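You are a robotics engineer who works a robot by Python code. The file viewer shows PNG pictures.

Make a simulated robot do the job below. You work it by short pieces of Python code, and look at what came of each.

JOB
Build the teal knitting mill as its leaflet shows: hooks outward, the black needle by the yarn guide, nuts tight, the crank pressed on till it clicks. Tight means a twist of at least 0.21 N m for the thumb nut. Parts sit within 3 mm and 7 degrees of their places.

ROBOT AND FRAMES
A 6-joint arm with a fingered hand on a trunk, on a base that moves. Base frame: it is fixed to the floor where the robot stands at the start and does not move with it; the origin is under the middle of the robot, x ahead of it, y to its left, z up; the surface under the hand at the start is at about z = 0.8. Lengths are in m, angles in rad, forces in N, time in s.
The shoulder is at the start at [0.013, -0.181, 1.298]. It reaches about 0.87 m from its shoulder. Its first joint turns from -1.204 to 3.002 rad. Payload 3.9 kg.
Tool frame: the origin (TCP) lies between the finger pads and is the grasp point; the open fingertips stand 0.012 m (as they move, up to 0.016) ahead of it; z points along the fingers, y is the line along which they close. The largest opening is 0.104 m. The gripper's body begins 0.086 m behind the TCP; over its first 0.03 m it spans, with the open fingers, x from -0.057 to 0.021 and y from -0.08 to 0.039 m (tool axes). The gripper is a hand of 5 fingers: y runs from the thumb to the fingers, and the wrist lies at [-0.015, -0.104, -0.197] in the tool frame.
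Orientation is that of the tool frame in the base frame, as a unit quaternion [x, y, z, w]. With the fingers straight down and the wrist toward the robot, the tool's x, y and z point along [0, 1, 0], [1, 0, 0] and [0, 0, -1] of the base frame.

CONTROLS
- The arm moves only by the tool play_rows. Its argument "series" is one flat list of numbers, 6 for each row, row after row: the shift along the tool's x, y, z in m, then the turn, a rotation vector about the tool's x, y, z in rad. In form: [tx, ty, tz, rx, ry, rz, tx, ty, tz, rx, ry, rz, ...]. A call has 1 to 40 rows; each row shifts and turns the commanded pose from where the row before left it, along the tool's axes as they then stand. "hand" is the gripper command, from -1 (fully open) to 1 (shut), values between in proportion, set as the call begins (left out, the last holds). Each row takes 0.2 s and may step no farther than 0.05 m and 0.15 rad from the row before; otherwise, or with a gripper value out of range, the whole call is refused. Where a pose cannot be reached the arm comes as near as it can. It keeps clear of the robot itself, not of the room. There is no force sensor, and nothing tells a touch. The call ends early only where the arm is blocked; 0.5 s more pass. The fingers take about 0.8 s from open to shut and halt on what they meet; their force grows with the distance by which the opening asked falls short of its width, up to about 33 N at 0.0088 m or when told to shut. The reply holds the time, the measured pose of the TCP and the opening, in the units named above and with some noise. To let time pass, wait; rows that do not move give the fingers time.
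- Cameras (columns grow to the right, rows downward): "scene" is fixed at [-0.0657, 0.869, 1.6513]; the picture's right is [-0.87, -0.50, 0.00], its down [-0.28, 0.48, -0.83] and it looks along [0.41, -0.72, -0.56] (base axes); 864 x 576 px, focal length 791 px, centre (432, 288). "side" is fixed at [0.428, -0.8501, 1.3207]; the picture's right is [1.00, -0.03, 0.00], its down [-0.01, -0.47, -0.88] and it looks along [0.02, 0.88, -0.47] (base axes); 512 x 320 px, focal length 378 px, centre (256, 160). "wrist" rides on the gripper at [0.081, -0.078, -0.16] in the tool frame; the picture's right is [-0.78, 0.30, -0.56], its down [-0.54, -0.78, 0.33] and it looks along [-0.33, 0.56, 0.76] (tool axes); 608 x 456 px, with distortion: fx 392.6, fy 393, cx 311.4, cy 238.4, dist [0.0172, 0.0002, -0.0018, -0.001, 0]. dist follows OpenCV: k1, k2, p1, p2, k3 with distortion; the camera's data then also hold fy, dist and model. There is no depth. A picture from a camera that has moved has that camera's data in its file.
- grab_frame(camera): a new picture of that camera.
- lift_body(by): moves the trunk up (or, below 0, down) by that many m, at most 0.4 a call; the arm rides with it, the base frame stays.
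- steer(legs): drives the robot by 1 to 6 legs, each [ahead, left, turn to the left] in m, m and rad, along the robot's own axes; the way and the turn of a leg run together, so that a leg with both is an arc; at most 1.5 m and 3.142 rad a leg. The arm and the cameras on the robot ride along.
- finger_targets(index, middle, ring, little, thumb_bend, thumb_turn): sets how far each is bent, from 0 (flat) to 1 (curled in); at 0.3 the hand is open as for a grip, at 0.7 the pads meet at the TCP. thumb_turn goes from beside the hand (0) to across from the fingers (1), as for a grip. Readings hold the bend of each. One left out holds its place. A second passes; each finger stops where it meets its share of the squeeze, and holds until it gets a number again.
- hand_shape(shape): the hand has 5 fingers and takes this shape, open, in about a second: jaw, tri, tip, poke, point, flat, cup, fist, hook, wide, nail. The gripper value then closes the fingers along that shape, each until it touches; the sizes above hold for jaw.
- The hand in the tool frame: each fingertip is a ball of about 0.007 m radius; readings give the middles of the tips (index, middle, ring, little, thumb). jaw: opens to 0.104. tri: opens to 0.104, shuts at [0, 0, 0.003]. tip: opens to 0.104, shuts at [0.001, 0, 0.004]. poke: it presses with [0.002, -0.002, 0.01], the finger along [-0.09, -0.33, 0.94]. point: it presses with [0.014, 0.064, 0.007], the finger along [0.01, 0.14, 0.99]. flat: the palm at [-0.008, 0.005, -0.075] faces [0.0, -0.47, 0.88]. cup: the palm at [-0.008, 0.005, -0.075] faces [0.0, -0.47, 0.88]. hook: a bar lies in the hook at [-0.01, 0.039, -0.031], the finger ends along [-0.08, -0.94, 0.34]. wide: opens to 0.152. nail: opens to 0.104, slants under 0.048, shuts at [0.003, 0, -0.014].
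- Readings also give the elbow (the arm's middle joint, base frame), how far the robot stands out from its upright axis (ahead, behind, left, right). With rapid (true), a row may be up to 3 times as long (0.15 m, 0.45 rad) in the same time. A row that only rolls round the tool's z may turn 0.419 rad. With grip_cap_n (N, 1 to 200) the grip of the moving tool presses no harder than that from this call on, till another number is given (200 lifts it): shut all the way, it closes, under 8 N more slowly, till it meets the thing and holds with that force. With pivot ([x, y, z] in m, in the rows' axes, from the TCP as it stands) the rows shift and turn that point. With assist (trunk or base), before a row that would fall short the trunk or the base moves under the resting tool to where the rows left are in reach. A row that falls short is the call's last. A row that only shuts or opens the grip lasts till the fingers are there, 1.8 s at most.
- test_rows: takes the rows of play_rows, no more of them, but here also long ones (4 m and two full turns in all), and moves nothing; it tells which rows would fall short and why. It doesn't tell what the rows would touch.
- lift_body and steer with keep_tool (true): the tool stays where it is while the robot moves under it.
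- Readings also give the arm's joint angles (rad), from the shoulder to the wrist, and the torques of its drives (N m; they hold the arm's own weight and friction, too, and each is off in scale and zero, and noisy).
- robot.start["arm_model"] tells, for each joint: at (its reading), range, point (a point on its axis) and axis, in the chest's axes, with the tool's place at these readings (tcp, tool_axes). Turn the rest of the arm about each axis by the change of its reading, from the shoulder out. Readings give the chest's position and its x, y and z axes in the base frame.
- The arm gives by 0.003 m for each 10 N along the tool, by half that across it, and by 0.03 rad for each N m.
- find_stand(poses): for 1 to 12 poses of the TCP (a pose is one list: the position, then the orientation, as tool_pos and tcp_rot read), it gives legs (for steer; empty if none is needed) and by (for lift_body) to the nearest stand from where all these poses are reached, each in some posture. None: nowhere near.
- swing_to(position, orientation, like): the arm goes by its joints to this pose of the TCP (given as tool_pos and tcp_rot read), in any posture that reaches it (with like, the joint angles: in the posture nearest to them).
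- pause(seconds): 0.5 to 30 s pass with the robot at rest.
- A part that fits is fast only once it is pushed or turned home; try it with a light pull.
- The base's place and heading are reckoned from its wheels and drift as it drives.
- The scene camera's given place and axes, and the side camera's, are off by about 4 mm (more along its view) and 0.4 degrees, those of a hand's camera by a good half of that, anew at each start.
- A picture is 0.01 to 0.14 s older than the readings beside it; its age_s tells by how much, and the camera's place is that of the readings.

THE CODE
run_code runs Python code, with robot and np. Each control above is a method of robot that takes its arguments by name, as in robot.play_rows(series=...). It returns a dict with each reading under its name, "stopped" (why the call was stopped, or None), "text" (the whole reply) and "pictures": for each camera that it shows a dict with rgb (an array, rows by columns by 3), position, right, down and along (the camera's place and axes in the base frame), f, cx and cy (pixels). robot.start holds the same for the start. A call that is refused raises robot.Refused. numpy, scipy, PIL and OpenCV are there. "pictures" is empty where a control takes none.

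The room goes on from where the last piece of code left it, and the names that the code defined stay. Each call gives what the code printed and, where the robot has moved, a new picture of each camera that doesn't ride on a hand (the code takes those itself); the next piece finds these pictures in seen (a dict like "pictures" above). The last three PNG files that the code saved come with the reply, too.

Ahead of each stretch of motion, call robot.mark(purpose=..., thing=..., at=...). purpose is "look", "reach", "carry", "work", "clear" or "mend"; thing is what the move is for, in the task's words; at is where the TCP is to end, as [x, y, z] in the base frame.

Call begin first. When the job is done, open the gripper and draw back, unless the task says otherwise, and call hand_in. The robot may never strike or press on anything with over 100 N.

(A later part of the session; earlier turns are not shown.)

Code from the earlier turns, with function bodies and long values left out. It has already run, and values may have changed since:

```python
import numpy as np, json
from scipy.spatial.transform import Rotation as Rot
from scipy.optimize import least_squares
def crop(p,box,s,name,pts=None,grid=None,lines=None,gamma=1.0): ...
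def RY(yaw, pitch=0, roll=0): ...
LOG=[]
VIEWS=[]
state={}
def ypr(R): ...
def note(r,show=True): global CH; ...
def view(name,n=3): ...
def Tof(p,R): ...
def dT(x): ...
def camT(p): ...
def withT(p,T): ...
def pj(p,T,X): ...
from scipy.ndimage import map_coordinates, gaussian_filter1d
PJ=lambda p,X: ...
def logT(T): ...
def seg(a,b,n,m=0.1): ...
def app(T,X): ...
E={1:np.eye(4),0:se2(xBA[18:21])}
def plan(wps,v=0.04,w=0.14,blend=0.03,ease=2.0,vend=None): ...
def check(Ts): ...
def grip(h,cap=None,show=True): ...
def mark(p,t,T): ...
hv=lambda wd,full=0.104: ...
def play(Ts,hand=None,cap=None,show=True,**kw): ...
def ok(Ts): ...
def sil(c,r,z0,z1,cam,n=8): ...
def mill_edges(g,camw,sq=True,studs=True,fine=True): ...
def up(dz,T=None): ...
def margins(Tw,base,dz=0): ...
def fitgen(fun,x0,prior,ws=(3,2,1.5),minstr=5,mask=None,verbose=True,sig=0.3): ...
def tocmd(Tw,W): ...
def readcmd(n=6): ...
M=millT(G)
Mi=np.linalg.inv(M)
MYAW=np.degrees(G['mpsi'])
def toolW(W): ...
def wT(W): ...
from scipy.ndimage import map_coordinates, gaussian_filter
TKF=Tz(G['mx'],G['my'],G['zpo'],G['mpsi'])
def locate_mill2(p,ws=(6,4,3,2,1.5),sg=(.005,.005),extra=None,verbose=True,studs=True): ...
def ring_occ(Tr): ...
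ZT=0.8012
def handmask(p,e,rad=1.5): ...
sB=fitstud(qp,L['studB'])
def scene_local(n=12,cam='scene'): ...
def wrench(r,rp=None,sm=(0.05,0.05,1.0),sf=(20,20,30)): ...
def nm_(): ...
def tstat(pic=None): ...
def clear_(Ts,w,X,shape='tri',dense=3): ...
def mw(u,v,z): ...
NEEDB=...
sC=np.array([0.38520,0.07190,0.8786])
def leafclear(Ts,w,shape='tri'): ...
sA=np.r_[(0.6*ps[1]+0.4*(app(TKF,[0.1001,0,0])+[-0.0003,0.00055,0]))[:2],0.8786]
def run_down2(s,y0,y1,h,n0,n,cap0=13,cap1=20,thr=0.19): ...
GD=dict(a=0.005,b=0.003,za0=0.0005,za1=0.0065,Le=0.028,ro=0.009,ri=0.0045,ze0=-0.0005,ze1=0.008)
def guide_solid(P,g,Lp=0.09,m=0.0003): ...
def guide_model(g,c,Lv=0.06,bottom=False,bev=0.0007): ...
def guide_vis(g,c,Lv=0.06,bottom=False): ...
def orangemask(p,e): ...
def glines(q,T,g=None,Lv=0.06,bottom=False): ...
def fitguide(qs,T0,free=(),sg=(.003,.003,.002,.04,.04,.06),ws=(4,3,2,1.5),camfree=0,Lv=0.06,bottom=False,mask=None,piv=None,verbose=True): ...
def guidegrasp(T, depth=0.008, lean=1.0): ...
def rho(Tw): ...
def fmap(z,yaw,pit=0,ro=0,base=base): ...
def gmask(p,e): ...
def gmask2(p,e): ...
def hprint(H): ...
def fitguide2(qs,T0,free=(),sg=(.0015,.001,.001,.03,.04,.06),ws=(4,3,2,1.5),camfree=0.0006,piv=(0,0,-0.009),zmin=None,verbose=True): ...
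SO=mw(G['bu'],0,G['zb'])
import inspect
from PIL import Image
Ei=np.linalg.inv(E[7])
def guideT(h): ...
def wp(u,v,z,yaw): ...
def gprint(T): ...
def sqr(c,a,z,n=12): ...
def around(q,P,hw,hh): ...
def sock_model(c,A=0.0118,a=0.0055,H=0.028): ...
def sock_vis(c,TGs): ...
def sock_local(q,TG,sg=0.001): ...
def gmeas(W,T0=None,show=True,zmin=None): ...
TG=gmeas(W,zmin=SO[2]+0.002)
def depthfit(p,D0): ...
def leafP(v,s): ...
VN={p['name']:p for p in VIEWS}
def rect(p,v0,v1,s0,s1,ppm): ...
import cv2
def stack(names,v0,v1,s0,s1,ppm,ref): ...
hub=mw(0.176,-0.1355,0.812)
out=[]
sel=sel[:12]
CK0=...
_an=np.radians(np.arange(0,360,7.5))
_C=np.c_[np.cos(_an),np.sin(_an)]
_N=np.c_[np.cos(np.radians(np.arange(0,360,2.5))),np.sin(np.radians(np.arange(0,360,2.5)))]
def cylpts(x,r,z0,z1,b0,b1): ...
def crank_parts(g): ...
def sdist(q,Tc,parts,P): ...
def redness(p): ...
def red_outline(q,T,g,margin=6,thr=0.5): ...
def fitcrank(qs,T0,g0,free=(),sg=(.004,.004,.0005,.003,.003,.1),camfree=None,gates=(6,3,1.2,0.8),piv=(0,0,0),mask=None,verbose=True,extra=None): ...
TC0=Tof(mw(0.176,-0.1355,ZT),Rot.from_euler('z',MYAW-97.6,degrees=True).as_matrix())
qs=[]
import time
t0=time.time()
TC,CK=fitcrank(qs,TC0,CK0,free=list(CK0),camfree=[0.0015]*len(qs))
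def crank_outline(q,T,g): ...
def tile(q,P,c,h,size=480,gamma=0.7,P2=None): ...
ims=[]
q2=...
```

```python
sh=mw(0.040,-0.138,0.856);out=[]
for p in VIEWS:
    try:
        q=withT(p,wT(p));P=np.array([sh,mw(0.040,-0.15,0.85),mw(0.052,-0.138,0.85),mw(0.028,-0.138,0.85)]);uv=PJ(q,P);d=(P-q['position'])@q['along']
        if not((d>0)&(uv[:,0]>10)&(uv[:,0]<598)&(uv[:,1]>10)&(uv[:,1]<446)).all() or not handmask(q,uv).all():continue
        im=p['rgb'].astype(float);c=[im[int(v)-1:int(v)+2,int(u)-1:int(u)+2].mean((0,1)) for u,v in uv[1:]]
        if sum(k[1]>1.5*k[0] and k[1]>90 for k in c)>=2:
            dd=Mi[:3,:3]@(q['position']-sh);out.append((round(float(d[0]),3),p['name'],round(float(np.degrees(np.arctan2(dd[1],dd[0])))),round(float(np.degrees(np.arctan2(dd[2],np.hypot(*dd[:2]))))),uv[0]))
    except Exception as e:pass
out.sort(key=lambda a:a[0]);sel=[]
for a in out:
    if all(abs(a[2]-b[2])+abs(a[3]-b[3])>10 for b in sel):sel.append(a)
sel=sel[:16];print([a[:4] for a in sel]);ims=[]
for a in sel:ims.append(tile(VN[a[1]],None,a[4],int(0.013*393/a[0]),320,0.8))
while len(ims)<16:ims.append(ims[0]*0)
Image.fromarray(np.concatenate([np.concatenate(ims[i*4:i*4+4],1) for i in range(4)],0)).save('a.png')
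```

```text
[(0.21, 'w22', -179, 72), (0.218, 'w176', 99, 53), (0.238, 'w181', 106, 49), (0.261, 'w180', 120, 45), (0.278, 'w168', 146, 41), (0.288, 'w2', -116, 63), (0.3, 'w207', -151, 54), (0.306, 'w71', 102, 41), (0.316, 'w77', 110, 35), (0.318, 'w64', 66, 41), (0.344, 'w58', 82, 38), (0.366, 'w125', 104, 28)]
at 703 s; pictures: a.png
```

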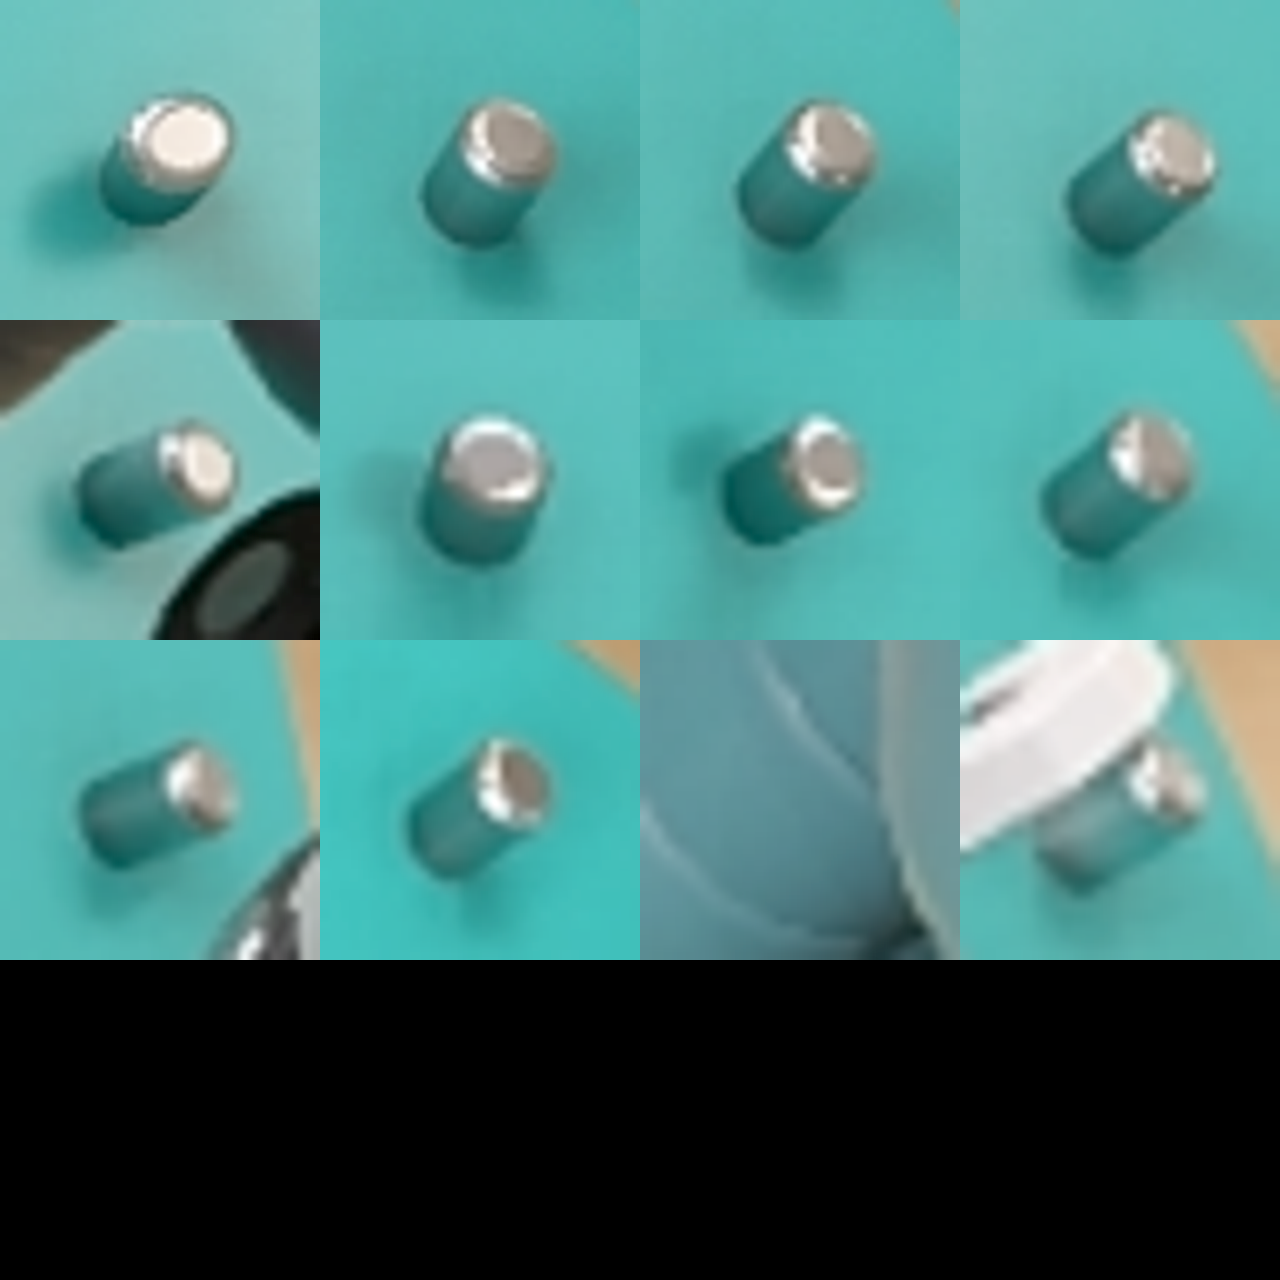

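```python
GB0=dict(u=0.040,v=-0.139,z=0.850,a=0.045,b=0.032,r=0.0035,h=0.010,du=0.0,dv=0.0)
def gb_model(g,c):
    """mill frame; c camera in mill frame"""
    u,v,z,a,b=[g[k] for k in('u','v','z','a','b')];o=[];w=[];cr=c-[u,v,0]
    for s in(-1,1):
        o+=[seg((u+s*a,v-b,z),(u+s*a,v+b,z),24,.05),seg((u-a,v+s*b,z),(u+a,v+s*b,z),30,.05)];w+=[np.ones(24),np.ones(30)]
        for t in(-1,1):o.append(seg((u+s*a,v+t*b,0.8149),(u+s*a,v+t*b,z),10));w.append(np.full(10,1.0*((s*cr[0]>a) or (t*cr[1]>b))))
    ce=np.array([u+g['du'],v+g['dv'],0]);az=np.arctan2(c[1]-ce[1],c[0]-ce[0]);an=np.linspace(-1.4,1.4,12)
    N=lambda a_:np.c_[np.cos(a_),np.sin(a_),0*a_]
    o.append(ce+N(az+an)*g['r']+[0,0,z]);w.append(np.full(12,1.5))
    for e in sil(ce,g['r'],z,z+g['h']-0.001,c,6):o.append(e);w.append(np.full(6,1.5))
    o.append(ce+N(az+np.linspace(-1.4,1.4,12))*g['r']+[0,0,z+g['h']-0.001]);w.append(np.full(12,0.7))
    o.append(ce+N(az+np.pi+np.linspace(-1.0,1.0,10))*(g['r']-0.0005)+[0,0,z+g['h']-0.0002]);w.append(np.full(10,0.7))
    return o,np.concatenate(w)
def tealmask(p,e):
    im=p['rgb'].astype(float);ok_=np.zeros(len(e),bool);bad=np.zeros(len(e),bool)
    for dx,dy in((2.5,0),(-2.5,0),(0,2.5),(0,-2.5)):
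        c=np.stack([map_coordinates(im[...,k],[e[:,1]+dy,e[:,0]+dx],order=1,mode='nearest') for k in range(3)],-1);ok_|=(c[:,1]>1.35*c[:,0]+8)&(c[:,1]>0.93*c[:,2])
    return ok_&(handmask(p,e) if p['name'][0]=='w' else True)
def fitgb(qs,g0,free,cf):
    keys=list(free);nk=len(keys);ws_=[gb_model(g0,app(Mi,np.array(q['position'])))[1] for q in qs]
    def par(x):
        g=dict(g0)
        for i,k in enumerate(keys):g[k]=g0[k]+x[i]
        return g
    def cam(q,x,i):
        T=camT(q).copy();T[:3,3]+=x[nk+3*i:nk+3*i+3];return T
    def f(x):
        g=par(x);return [(q,[pj(q,cam(q,x,i),app(M,e)) for e in gb_model(g,app(Mi,np.array(q['position'])))[0]],ws_[i]) for i,q in enumerate(qs)]
    s=np.r_[[0.003]*nk,np.repeat(cf,3)]
    x=fitgen(f,np.zeros(len(s)),lambda x:x/s,ws=(4,3,2,1.5),mask=tealmask,minstr=3)
    out=[]
    for i,(q,l) in enumerate(zip(qs,f(x))):p=withT(q,cam(q,x,i));p['pts']=np.concatenate(l[1])[l[2]>0];out.append(p)
    return par(x),out,(x[nk:].reshape(-1,3)@Mi[:3,:3].T*1000).round(1)
qs=[]
for n in ['w22','w176','w181','w180','w168','w2','w207','w71','w77','w64']:
    q=withT(VN[n],wT(VN[n]));q['name']=n;qs.append(q)
GB,o_,dx=fitgb(qs,GB0,list(GB0),[0.001]*len(qs));print({k:round(float(v)*1000,2) for k,v in GB.items()});print(dx)
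ims=[tile(o_[i],o_[i]['pts'],PJ(o_[i],sh[None])[0],h,480) for i,h in((0,110),(1,110),(6,90),(0,22),(1,22),(6,18))]
Image.fromarray(np.concatenate([np.concatenate(ims[i*3:i*3+3],1) for i in range(2)],0)).save('a.png')
```

```text
fit [('w22', 109, 0.27), ('w176', 151, 0.18), ('w181', 148, 0.18), ('w180', 126, 0.28), ('w168', 68, 0.16), ('w2', 111, 0.16), ('w207', 134, 0.28), ('w71', 170, 0.21), ('w77', 133, 0.39), ('w64', 132, 0.13)]
{'u': 39.55, 'v': -137.43, 'z': 849.15, 'a': 44.33, 'b': 30.61, 'r': 3.9, 'h': 10.68, 'du': 0.53, 'dv': -1.25}
[[-1.3 -0.6  2.1]
 [ 0.9  0.3 -0.2]
 [ 0.7 -0.1 -0.1]
 [ 1.2  1.6  0.2]
 [-0.7 -0.1  0.6]
 [ 0.4 -0.1 -1.5]
 [-1.2  0.8  1.9]
 [ 0.  -0.5 -0.8]
 [ 0.1 -0.5 -0.5]
 [-0.1 -1.1 -1.5]]
at 703 s; pictures: a.png
```

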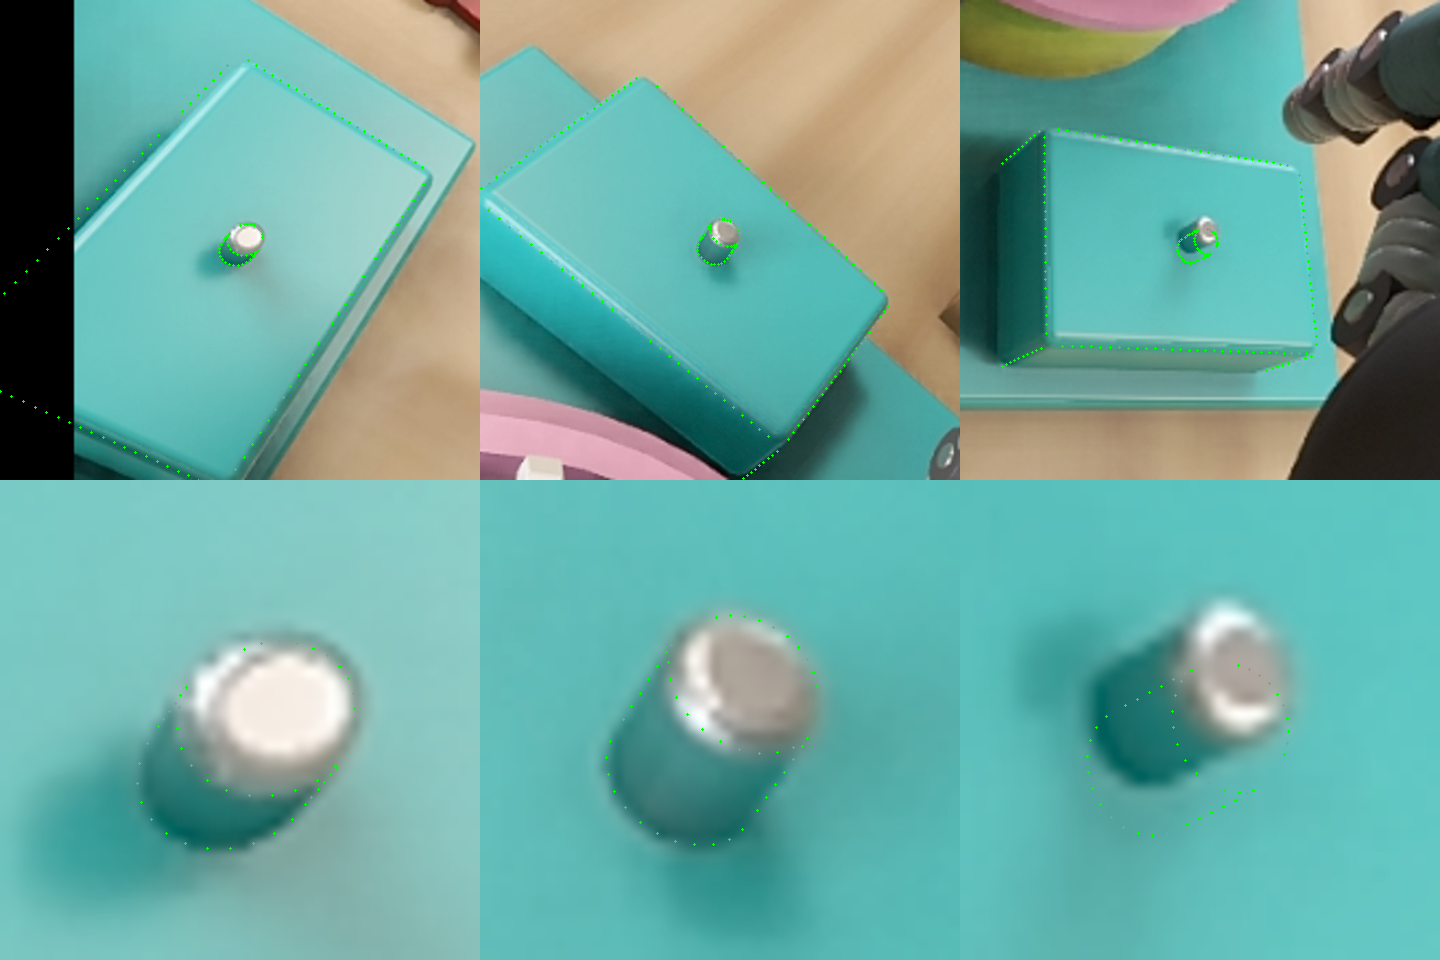

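```python
TGS=TG.copy()
GUIDEB2=np.array([[*app(TGS,np.array(p)),r] for p,r in [((0,0,-z),0.007) for z in np.arange(0.004,0.06,0.006)]+[((x,0,-0.004),0.005) for x in(0.006,0.012,0.018)]+[((0.0247,0,-0.004),0.009)]])
NUTB=np.array([[s[0],s[1],0.872,0.017] for s in(sA,sB,sC)])
GBB=np.array([[*mw(u,v,0.843),0.008] for u in np.linspace(0,0.08,9) for v in np.linspace(-0.165,-0.112,6)]+[[*mw(0.04,-0.1387,0.857),0.005]])
KNOBB=np.array([[*app(TC,np.array([CK['La'],0,z])),0.0085] for z in(0.008,0.016,0.024,0.031)])
PHI=197.0
def crank_tool(Tc,dz=0.015,off=(0,0)):
    yaw=np.degrees(np.arctan2(Tc[1,0],Tc[0,0]))+PHI-90;T=Tof(Tc[:3,3]+[0,0,dz],RY(yaw));return T@Tof((off[0],off[1],0),np.eye(3))
TSH=Tof(mw(0.0401,-0.1387,0.8495),Rot.from_euler('z',MYAW-90,degrees=True).as_matrix())
Tpick=crank_tool(TC);Tplace=crank_tool(TSH);print(ypr(Tpick[:3,:3]),ypr(Tplace[:3,:3]))
B7=[[-0.14078323,0.05195167,0.71810691]]
print(margins(np.array([Tpick,up(0.06,Tpick),Tplace,up(0.03,Tplace)]),np.tile(B7,(4,1))))
print('knob clearance',clear_([Ei@Tpick],0.04,KNOBB),clear_([Ei@Tpick],0.012,KNOBB),'leaf',leafclear([Ei@Tpick],0.045))
print('place',clear_([Ei@Tplace],0.045,np.r_[NEEDB,NUTB,GUIDEB2]))
Tcm,res=readcmd();print((logT(np.linalg.inv(state['cmd'])@Tcm)*[1000,1000,1000,57.3,57.3,57.3]).round(2))
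def wq(u,v,z,yaw): return Ei@Tof(mw(u,v,z),RY(yaw))
T1=up(0.004);T2=up(0.05)
wps=[T2,wq(-0.03,-0.085,0.955,80),wq(0.09,-0.135,0.92,42),wq(0.158,-0.138,0.872,26)]
Ts=[T1,T1];c0=state['cmd'];state['cmd']=T1;Ts+=plan(wps,v=[0.02,0.035,0.035,0.03],w=0.13,ease=2.5);state['cmd']=c0
print(len(Ts),check(Ts),ok(Ts));print(margins(np.array([E[7]@T for T in Ts]),np.tile(B7,(len(Ts),1)))[0].round(2))
for nme,X in(('needles',NEEDB),('guide',GUIDEB2),('nuts',NUTB),('gearbox',GBB),('knob',KNOBB)):print(nme,clear_(Ts[2:],0.036,X,'tip'),clear_(Ts[-1:],0.104,X,'tri'))
print(leafclear(Ts,0.036,'tip'),leafclear(Ts[-1:],0.104,'tri'))
```

```text
[26.13 -0.    0.  ] [32.82 -0.    0.  ]
(array([0.27283414, 0.41815156, 0.63395262, 0.68889266]), array([[ 0.64207388,  0.40021006,  0.        ,  0.80472356,  0.33191631,
        -0.83563135, -0.01812478],
       [ 0.60225459,  0.44393154,  0.        ,  1.04691927,  0.33619542,
        -1.03450306,  0.05006549],
       [ 0.05103197,  0.59353983,  0.        ,  1.72915973,  0.44703922,
        -1.11514914,  0.25719579],
       [ 0.05554589,  0.64667431,  0.        ,  1.80077414,  0.48141426,
        -1.17902129,  0.30168902]]))
knob clearance (0.0115, 0, [-0.027, 0.0, -0.04, 0.008]) (0.0115, 0, [-0.027, 0.0, -0.04, 0.008]) leaf 0.0297
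place (0.0585, 0, [0.0, -0.035, -0.019, 0.01])
[ 0.01  0.02 -0.03 -0.01 -0.01 -0.01]
18 (np.float64(0.0001), np.float64(0.39), np.float64(0.15), array([ 0.52,  0.45,  0.  ,  1.16,  0.34, -1.06,  0.09])) None
[0.46 0.46 0.45 0.42 0.4  0.39 0.41 0.45 0.5  0.56 0.63 0.71 0.77 0.75
 0.67 0.58 0.51 0.49]
needles (0.0317, 5, [0.0, 0.026, 0.004, 0.007]) (0.1088, 0, [0.081, -0.078, -0.165, 0.028])
guide (0.0102, 0, [0.0, -0.026, 0.003, 0.008]) (0.1765, 0, [0.081, -0.078, -0.165, 0.028])
nuts (0.0513, 6, [0.0, -0.026, 0.003, 0.008]) (0.1222, 0, [0.0, -0.053, -0.019, 0.01])
gearbox (0.0362, 13, [0.0, -0.026, 0.003, 0.008]) (0.0168, 0, [0.0, -0.06, 0.003, 0.008])
knob (0.0393, 15, [0.0, 0.026, 0.004, 0.007]) (0.0541, 0, [-0.009, 0.06, 0.004, 0.007])
0.0799 0.0495
at 703 s; pictures: scene, side
```

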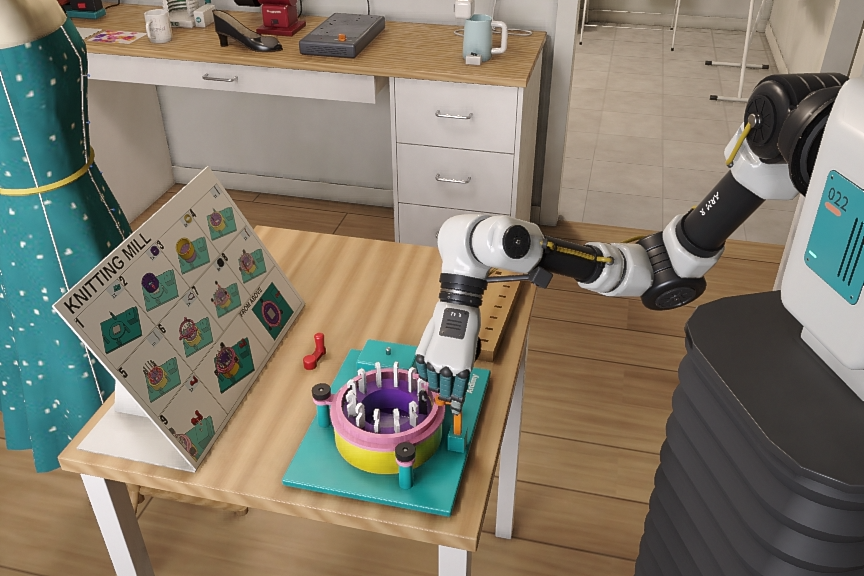

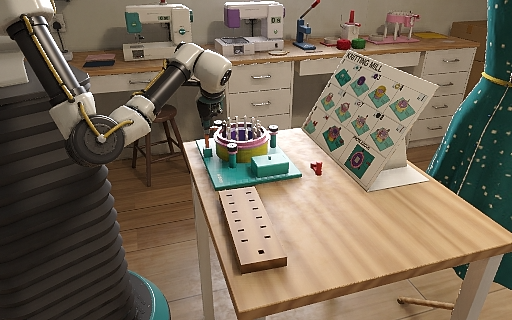

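```python
T1=up(0.004);T2=up(0.03)
mark('clear','yarn guide',T2)
r=play([T1,T1,T1,up(0.008),up(0.018),T2],hand=hv(0.036))
print(r['fingertips'])
S=scene_local(8,'scene');S2=sock_local(S,TGS,0.001)
crop(S2,around(S2,np.array(SO)+[0,0,0.03],40,45),11,'b.png',pts=np.r_[S2['pts'],glines(S2,TGS,GD,GD['Lv'],False)])
W=view(nm_(),4);Image.fromarray(W['rgb']).resize((1216,912),Image.LANCZOS).save('a.png')
```

```text
t 704.6 stop None p [0.3095 0.1462 0.9229] ypr [104.72  -1.34  -1.21] w 0.0374 q [0.075, 0.51, 0.0, 2.11, 1.052, -1.587, -0.695]
  err(tool axes) mm [-0.   1.1  0.1] deg [-0.16  0.22 -0.08]
[[-0.0007, 0.0256, 0.004], [-0.0097, -0.0046, -0.0471], [-0.0252, -0.0069, -0.0554], [-0.0377, -0.0078, -0.0623], [-0.0008, -0.026, 0.0023]]
   scene [('scene', 347, 0.21)] [-0.1 -0.8 -3.7  0. ]
  sock [('scene', 81, 0.11)] [ 0.13  0.04 -0.01 -0.02 -0.09] mill [ 0.14 -0.   -0.01]
at 705 s; pictures: scene, side, b.png, a.png
```

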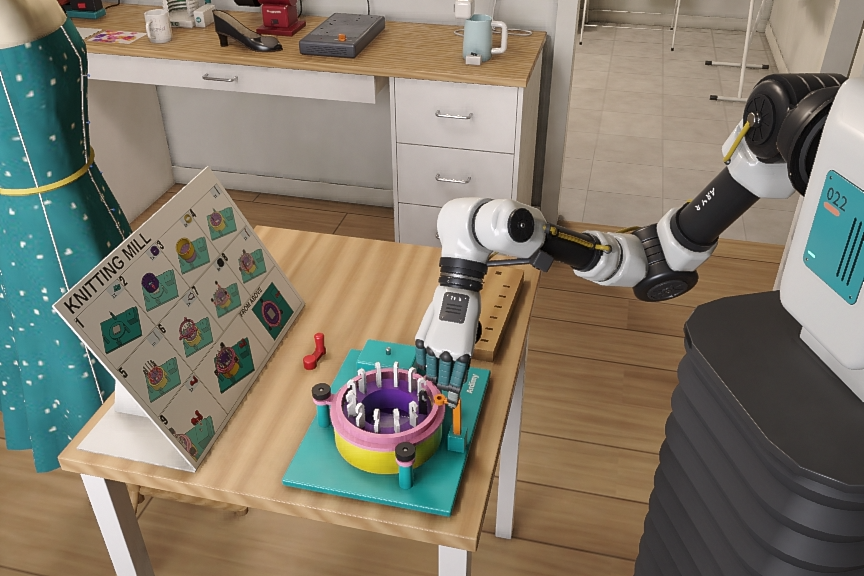

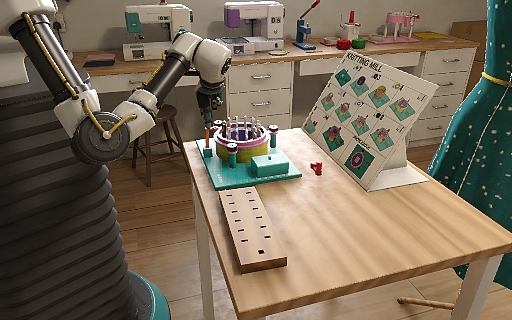

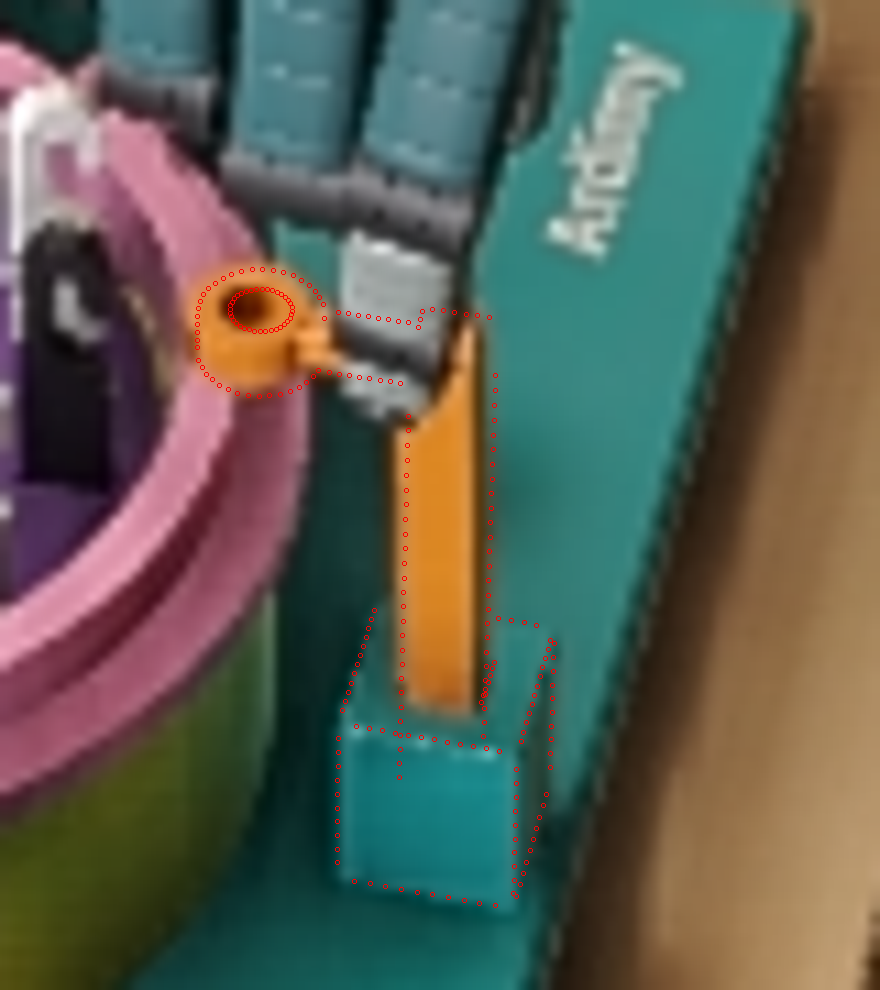

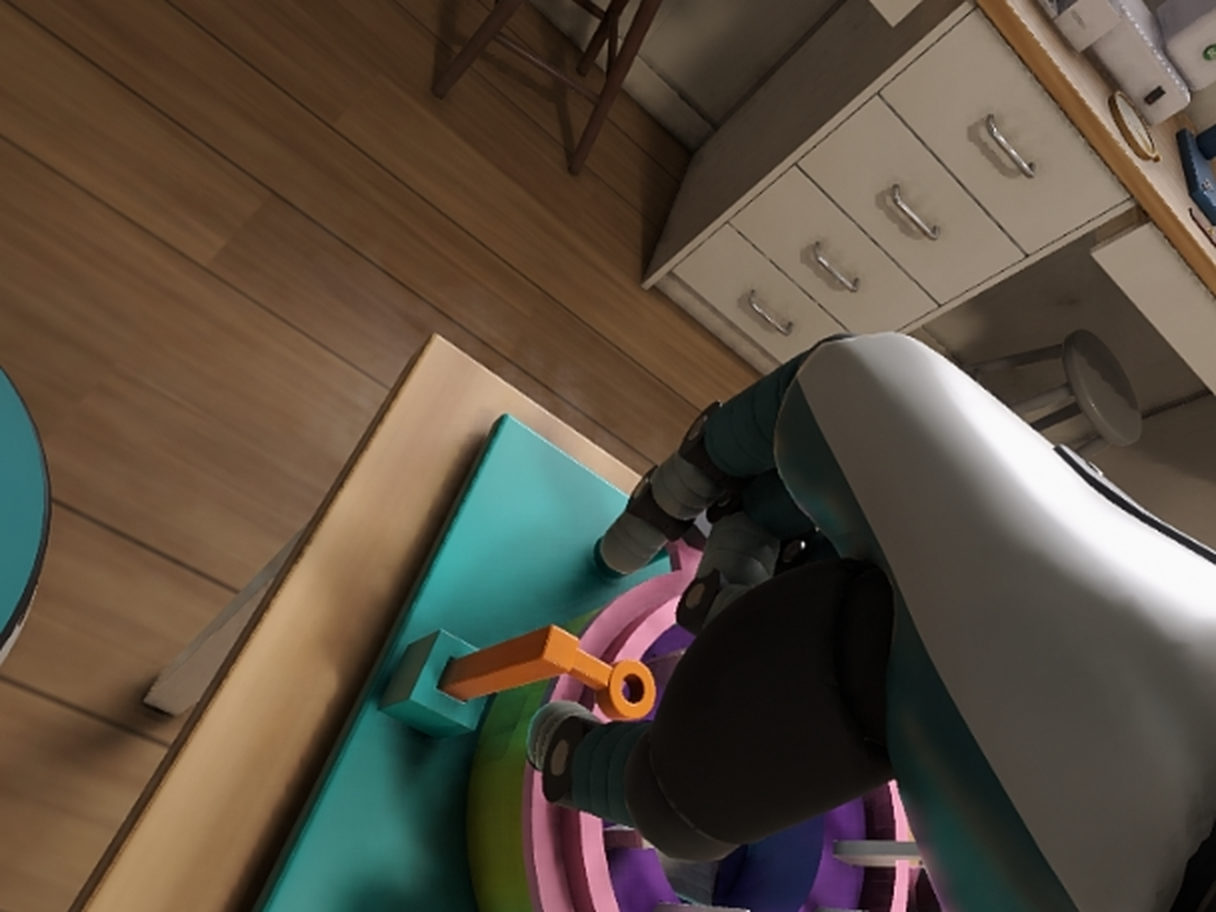

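```python
q=locate_mill2(W,extra=ring_occ(TKF));q['name']=W['name'];q2=sock_local(q,TGS,0.0005)
TGS,_=fitguide2([q2,S2],TGS,camfree=0.0002,zmin=SO[2]+0.002);gprint(TGS)
wps=[up(0.022),wq(-0.03,-0.085,0.955,80),wq(0.09,-0.135,0.92,42),wq(0.160,-0.138,0.872,26)]
Ts=plan(wps,v=[0.02,0.035,0.035,0.03],w=0.13,ease=2.5)
print(len(Ts),check(Ts),ok(Ts))
for nme,X in(('needles',NEEDB),('guide',GUIDEB2),('nuts',NUTB),('gearbox',GBB),('knob',KNOBB)):print(nme,clear_(Ts,0.036,X,'tip'),clear_(Ts[-1:],0.104,X,'tri'))
```

```text
Traceback (most recent call last):
  File "code276", line 1, in <module>
    q=locate_mill2(W,extra=ring_occ(TKF));q['name']=W['name'];q2=sock_local(q,TGS,0.0005)
  File "code36", line 16, in mill_edges
    o+=rect(g['bu']-g['hh'],g['bu']+g['hh'],-g['hv'],g['hv'],g['zb'],5,0.2);w+=[1]*4
       ~~~~^^^^^^^^^^^^^^^^^^^^^^^^^^^^^^^^^^^^^^^^^^^^^^^^^^^^^^^^^^^^^^^^
TypeError: rect() takes 6 positional arguments but 7 were given
at 705 s; pictures: none, as the robot has not moved
```

```python
import linecache
leafrect=rect
hits=[k for k in linecache.cache if k.startswith('code')]
print(len(hits),hits[:5])
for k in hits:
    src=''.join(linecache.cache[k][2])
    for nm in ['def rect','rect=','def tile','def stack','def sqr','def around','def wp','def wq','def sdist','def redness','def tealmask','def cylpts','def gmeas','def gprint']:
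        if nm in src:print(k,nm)
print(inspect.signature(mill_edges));
import dis
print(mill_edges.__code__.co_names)
```

```text
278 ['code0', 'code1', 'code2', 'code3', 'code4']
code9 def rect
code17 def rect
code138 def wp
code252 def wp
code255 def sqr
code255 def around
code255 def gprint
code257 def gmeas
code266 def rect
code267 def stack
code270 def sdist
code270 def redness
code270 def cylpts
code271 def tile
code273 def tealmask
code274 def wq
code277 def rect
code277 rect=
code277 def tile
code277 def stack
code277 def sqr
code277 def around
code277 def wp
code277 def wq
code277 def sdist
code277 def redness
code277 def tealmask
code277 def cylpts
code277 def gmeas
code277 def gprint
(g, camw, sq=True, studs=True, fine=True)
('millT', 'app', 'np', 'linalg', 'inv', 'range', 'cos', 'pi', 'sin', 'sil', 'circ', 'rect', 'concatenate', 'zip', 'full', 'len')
at 705 s; pictures: none, as the robot has not moved
```

```python
import ast
def defsrc(k,name):
    src=''.join(linecache.cache[k][2]);t=ast.parse(src)
    return [ast.get_source_segment(src,n) for n in t.body if isinstance(n,ast.FunctionDef) and n.name==name]
for k in('code9','code17'):print(k,defsrc(k,'rect'))
print(defsrc('code138','wp'))
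```

```text
code9 []
code17 ['def rect(u0,u1,v0,v1,z,n,m=0.1):\n    c=[(u0,v0,z),(u1,v0,z),(u1,v1,z),(u0,v1,z)];return [seg(c[i],c[(i+1)%4],n,m) for i in range(4)]']
[]
at 705 s; pictures: none, as the robot has not moved
```

```python
exec(defsrc('code17','rect')[0])
q=locate_mill2(W,extra=ring_occ(TKF));q['name']=W['name'];q2=sock_local(q,TGS,0.0005)
TGS,_=fitguide2([q2,S2],TGS,camfree=0.0002,zmin=SO[2]+0.002);gprint(TGS)
wps=[up(0.022),wq(-0.03,-0.085,0.955,80),wq(0.09,-0.135,0.92,42),wq(0.160,-0.138,0.872,26)]
Ts=plan(wps,v=[0.02,0.035,0.035,0.03],w=0.13,ease=2.5)
print(len(Ts),check(Ts),ok(Ts))
for nme,X in(('needles',NEEDB),('guide',GUIDEB2),('nuts',NUTB),('gearbox',GBB),('knob',KNOBB)):print(nme,clear_(Ts,0.036,X,'tip'),clear_(Ts[-1:],0.104,X,'tri'))
```

```text
mill locate [('w217', 81, 0.21)] [-1.2 -1.9 -0.4  0.  -0.5 -0.1]
  sock [('w217', 98, 0.12)] [-0.12  0.02 -0.04  0.06  0.06] mill [-0.11  0.05 -0.04]
  fit [('w217', 124, 0.17), ('scene', 93, 0.25)]
  foot-SO (mill axes) mm [  0.72   0.58 -24.  ] top-SO [ 1.94  0.05 60.08] euler mill [0.68 0.83 0.37]
15 (np.float64(0.0), np.float64(0.39), np.float64(0.15), array([ 0.53,  0.46,  0.  ,  1.14,  0.34, -1.06,  0.09])) None
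needles (0.0321, 6, [0.0, 0.026, 0.004, 0.007]) (0.1094, 0, [0.081, -0.078, -0.165, 0.028])
guide (0.0208, 0, [0.0, -0.026, 0.003, 0.008]) (0.1779, 0, [0.081, -0.078, -0.165, 0.028])
nuts (0.052, 4, [0.0, -0.026, 0.003, 0.008]) (0.1223, 0, [0.0, -0.053, -0.019, 0.01])
gearbox (0.0369, 12, [0.0, -0.026, 0.003, 0.008]) (0.018, 0, [0.0, -0.06, 0.003, 0.008])
knob (0.0398, 14, [0.0, 0.026, 0.004, 0.007]) (0.0554, 0, [-0.009, 0.06, 0.004, 0.007])
at 705 s; pictures: scene, side
```

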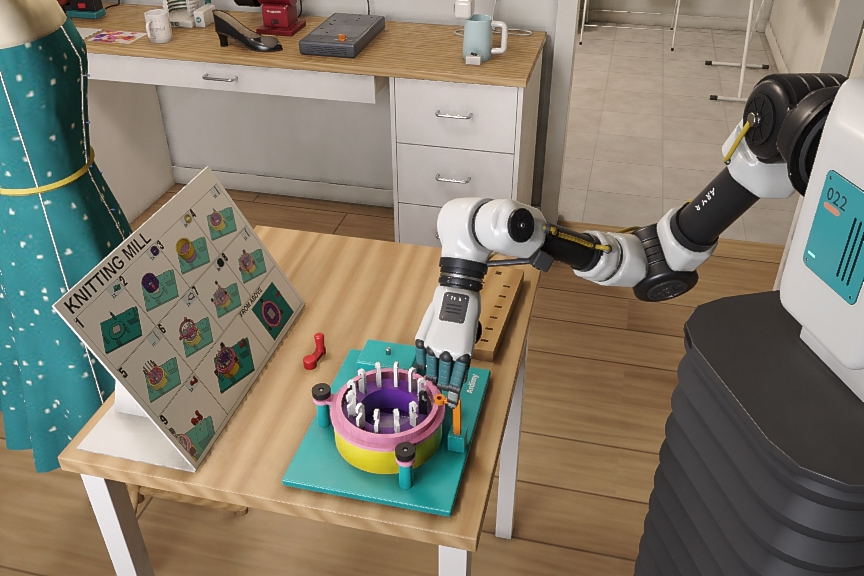

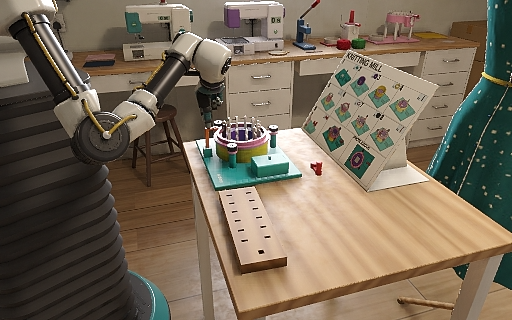

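```python
mark('reach','crank',Ei@Tpick)
r=play(Ts)
r=note(robot.hand_shape(shape='tri'));print(r['fingertips'])
W=view(nm_(),6);Image.fromarray(W['rgb']).resize((1216,912),Image.LANCZOS).save('a.png')
```

```text
t 708.8 stop None p [0.6006 0.0832 0.8716] ypr [26.09 -0.04  0.16] w 0.0374 q [0.515, 0.454, 0.0, 1.175, 0.332, -1.066, 0.101]
  err(tool axes) mm [-0.  -0.2  0.4] deg [-0.04  0.16 -0.04]
t 709.7 stop None p [0.6006 0.0831 0.8713] ypr [26.09 -0.04  0.16] w 0.102 q [0.515, 0.454, 0.0, 1.173, 0.333, -1.066, 0.101]
[[0.0091, 0.0563, 0.003], [-0.0092, 0.0541, 0.0046], [-0.0252, -0.0069, -0.0554], [-0.0357, -0.0077, -0.0618], [0.0001, -0.0587, 0.0018]]
at 710 s; pictures: scene, side, a.png
```

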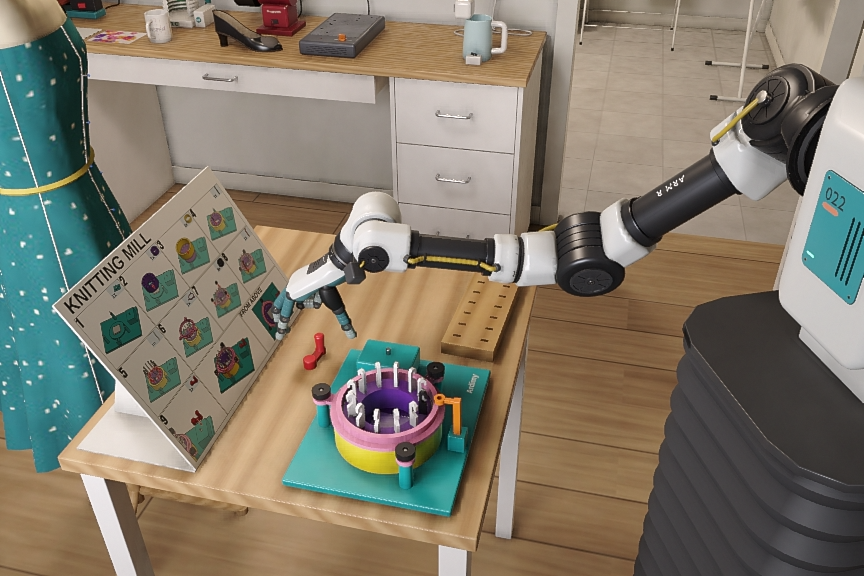

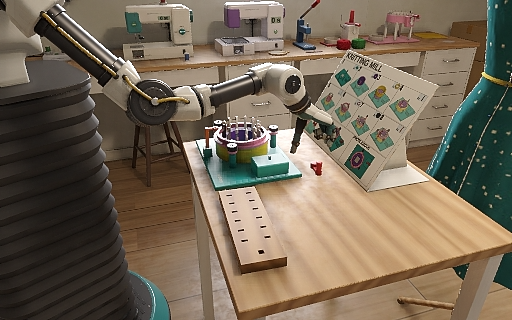

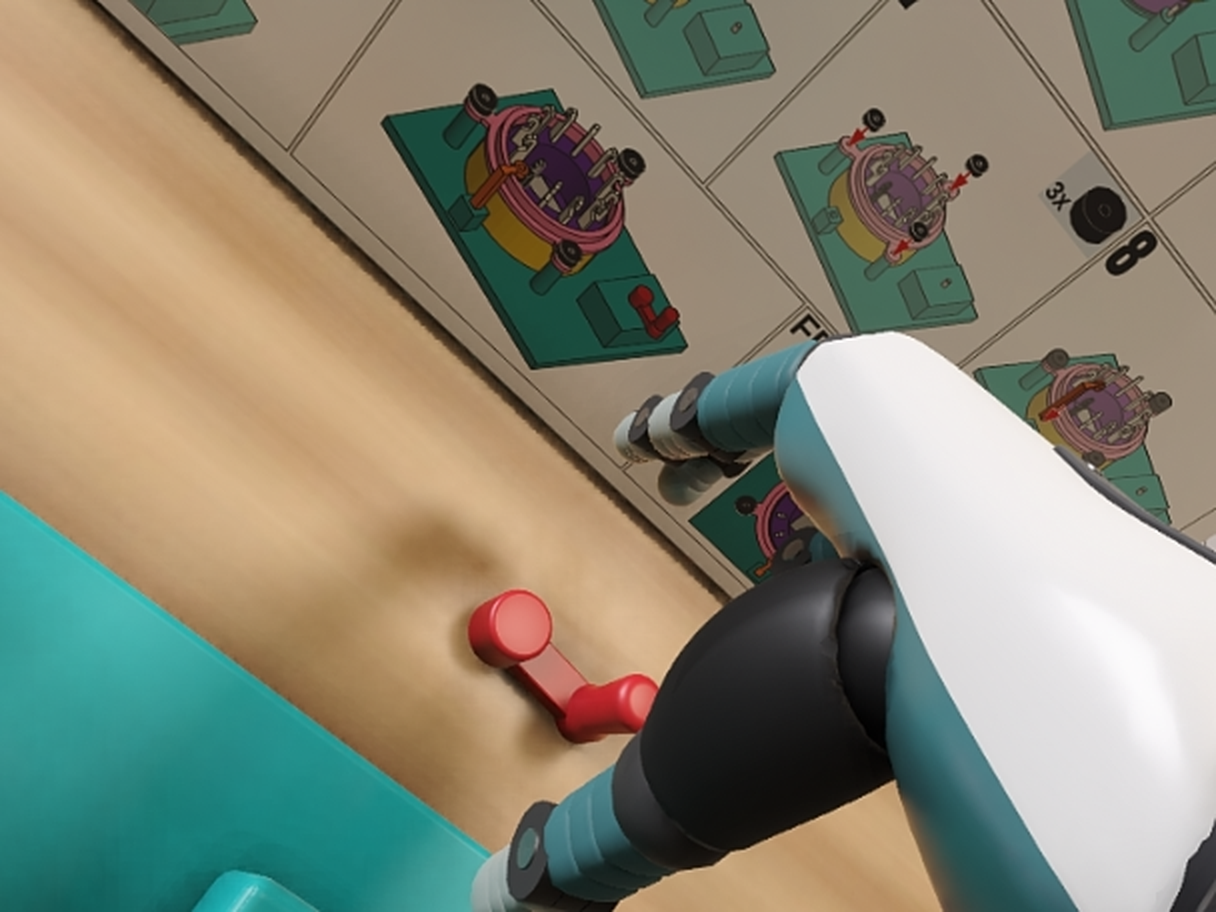

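```python
CK['bh']=0.0;CK['bk']=0.0002
def notdark(q,P,bg): return (bg.max(1)>45)&(handmask(q,P) if q['name'][0]=='w' else True)
q=withT(W,wT(W));q['name']=W['name']
Tc_,_=fitcrank([q],TC,CK,sg=(.003,.003,.001,.004,.004,.03),mask=notdark)
print(app(Mi,Tc_[:3,3]),Rot.from_matrix(Mi[:3,:3]@Tc_[:3,:3]).as_euler('ZYX',degrees=True),np.sqrt(np.diag(state['cov']))[:6].round(4))
P=crank_outline(q,Tc_,CK);Image.fromarray(tile(q,P,(P.min(0)+P.max(0))/2,60,900,P2=state['cp'][0])).save('a.png')
print(toolW(W)[:3,3],(E[7]@state['cmd'])[:3,3])
```

```text
crank fit [('w218', 187, 333, 0.25)] bias [0.24]
[ 0.17398392 -0.13555806  0.80160827] [-97.076888    -0.05217801  -0.08571089] [0.0002 0.0003 0.0006 0.0032 0.0033 0.0031]
[0.60124192 0.07935338 0.87149809] [0.60159189 0.07930181 0.872     ]
at 710 s; pictures: a.png
```

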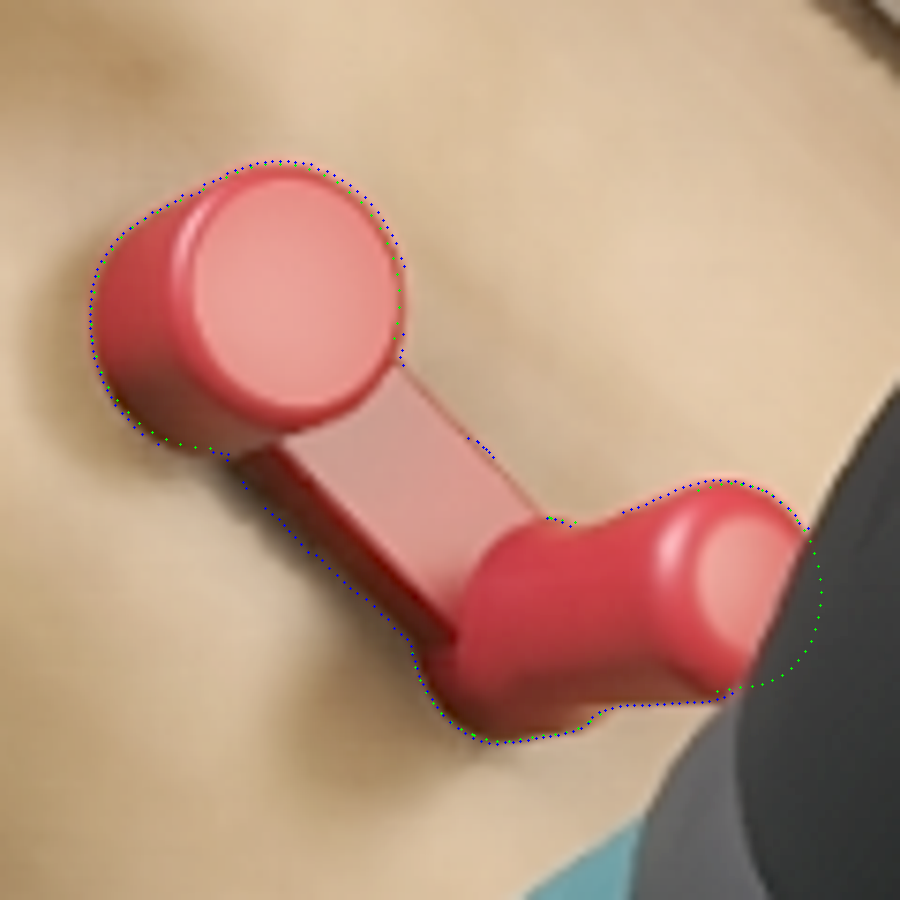

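```python
Tcl=Tc_.copy();dirv=Tc_[:3,3]-q['position'];Tcl[:3,3]+=dirv*(ZT-Tc_[2,3])/dirv[2]*0.6
Tpick=crank_tool(Tcl,0.014,(0,-0.0015));Tc=tocmd(Tpick,W)
wps=[up(0.03,Tc),Tc];Ts=plan(wps,v=[0.014,0.010],w=0.1,ease=2.0);print(len(Ts),check(Ts),ok(Ts),leafclear(Ts[:2],0.104),leafclear(Ts,0.044))
mark('reach','crank',Tc)
r=play(Ts,hand=hv(0.042));print(r['fingertips'])
W=view(nm_(),6);q=withT(W,wT(W));q['name']=W['name']
Tc2,_=fitcrank([q],Tcl,CK,sg=(.002,.002,.001,.004,.004,.02),mask=notdark)
Hc=np.linalg.inv(toolW(W))@Tc2;print('hub in tool',(Hc[:3,3]*1000).round(1),'arm angle',np.degrees(np.arctan2(Hc[1,0],Hc[0,0]))%360)
P=crank_outline(q,Tc2,CK);Image.fromarray(tile(q,P,(P.min(0)+P.max(0))/2,100,1000,P2=state['cp'][0])).save('a.png')
```

```text
8 (np.float64(0.0), np.float64(0.8), np.float64(0.07), array([ 0.62,  0.4 ,  0.  ,  0.84,  0.32, -0.85,  0.  ])) None 0.0385 0.0324
t 711.7 stop None p [0.6127 0.0881 0.8173] ypr [26.09 -0.04  0.16] w 0.0414 q [0.611, 0.4, 0.0, 0.86, 0.321, -0.857, 0.007]
  err(tool axes) mm [-0.6 -0.2 -1.4] deg [-0.13  0.28 -0.3 ]
[[0.0095, 0.028, 0.0042], [-0.0087, 0.0278, 0.0036], [-0.0252, -0.0069, -0.0554], [-0.036, -0.0073, -0.0612], [-0.0002, -0.0289, 0.0029]]
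  crank fit [('w219', 130, 149, 0.12)] bias [0.57]
hub in tool [ 0.6 -0.  14. ] arm angle 197.34575674941595
at 712 s; pictures: scene, side, a.png
```

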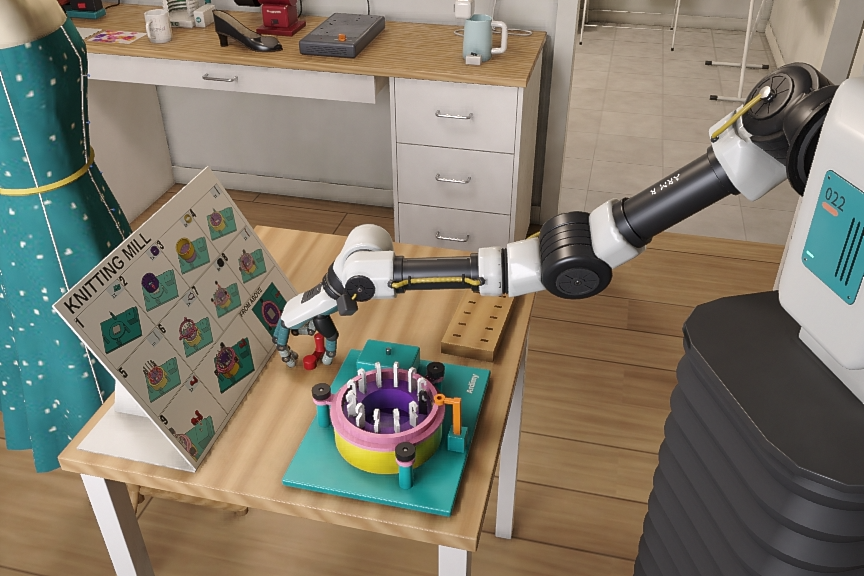

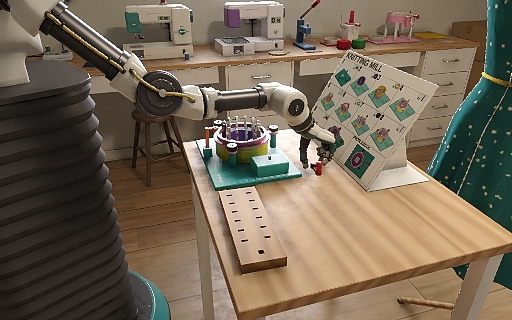

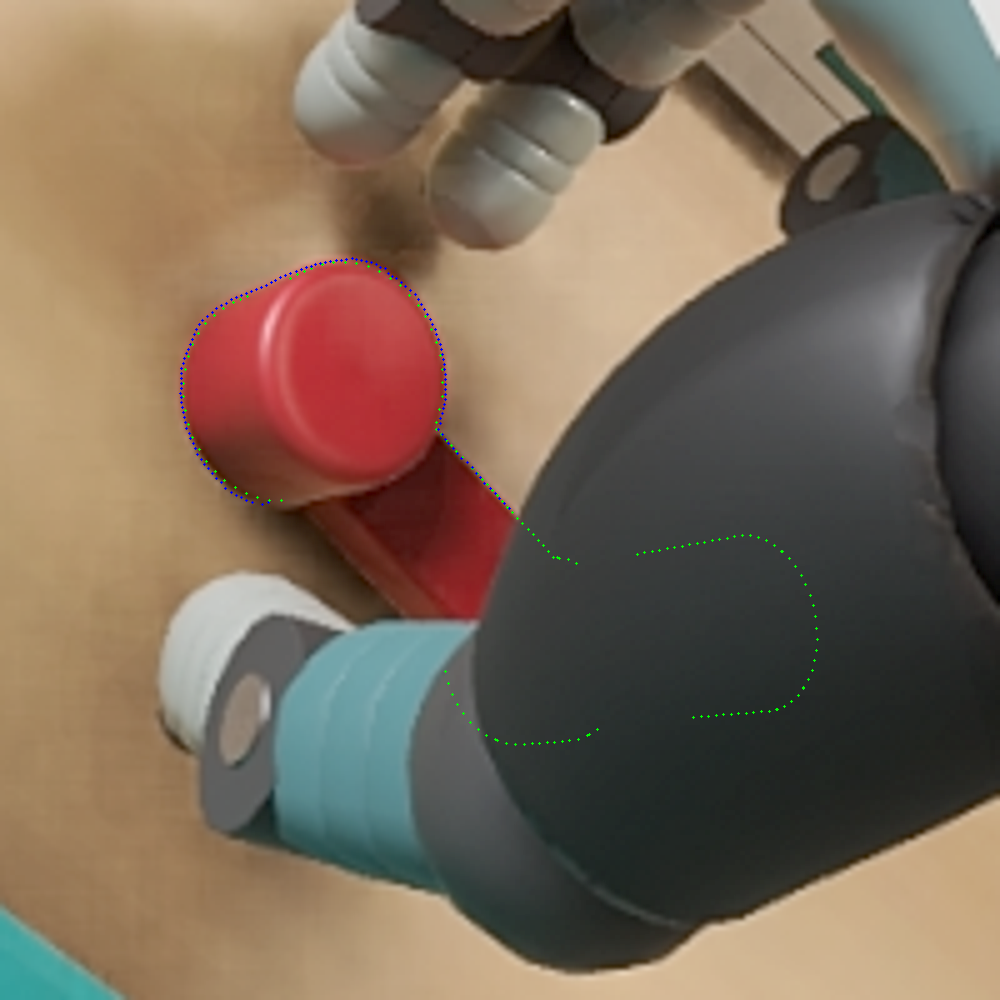

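```python
Wpre=W;Spre=scene_local(10,'scene')
r=grip(1,15)
W=view(nm_(),6);q=withT(W,wT(W));q['name']=W['name']
Tc3,_=fitcrank([q],Tc2,CK,sg=(.002,.002,.001,.02,.02,.05),mask=notdark)
Hc=np.linalg.inv(toolW(W))@Tc3;print('hub in tool',(Hc[:3,3]*1000).round(1),'arm angle',np.degrees(np.arctan2(Hc[1,0],Hc[0,0]))%360)
print('wrench',wrench(LOG[-1])[0].round(2))
P=crank_outline(q,Tc3,CK);Image.fromarray(tile(q,P,(P.min(0)+P.max(0))/2,100,1000,P2=state['cp'][0])).save('a.png')
S=scene_local(10,'scene');c=PJ(S,Tc3[None,:3,3])[0]+[3,-12]
Image.fromarray(np.concatenate([tile(Spre,None,c,40,700),tile(S,None,c,40,700)],1)).save('b.png')
```

```text
scene [('scene', 354, 0.2)] [-0.3 -0.6 -2.2  0.7]
t 713.2 stop None p [0.6129 0.0881 0.8178] ypr [26.09 -0.04  0.16] w 0.014 q [0.611, 0.4, 0.0, 0.862, 0.319, -0.857, 0.007]
  err(tool axes) mm [-0.7 -0.1 -1.9] deg [-0.13  0.28 -0.3 ]
  bend [0.66, 0.66, 0.96, 0.97, 0.62, 1.0] tips [[0.0094, 0.0104, 0.0042], [-0.0089, 0.0123, 0.0037], [-0.0247, -0.0072, -0.0575], [-0.0364, -0.0079, -0.0634], [0.0, -0.0182, 0.0032]]
  crank fit [('w220', 72, 72, 0.1)] bias [0.51]
hub in tool [-0.  -2.1 14. ] arm angle 195.92309794277088
wrench [ 0.62  0.34 -0.4  -0.01 -0.    0.02]
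   scene [('scene', 353, 0.21)] [-0.4 -0.6 -2.2  0.8]
at 713 s; pictures: scene, side, a.png, b.png
```

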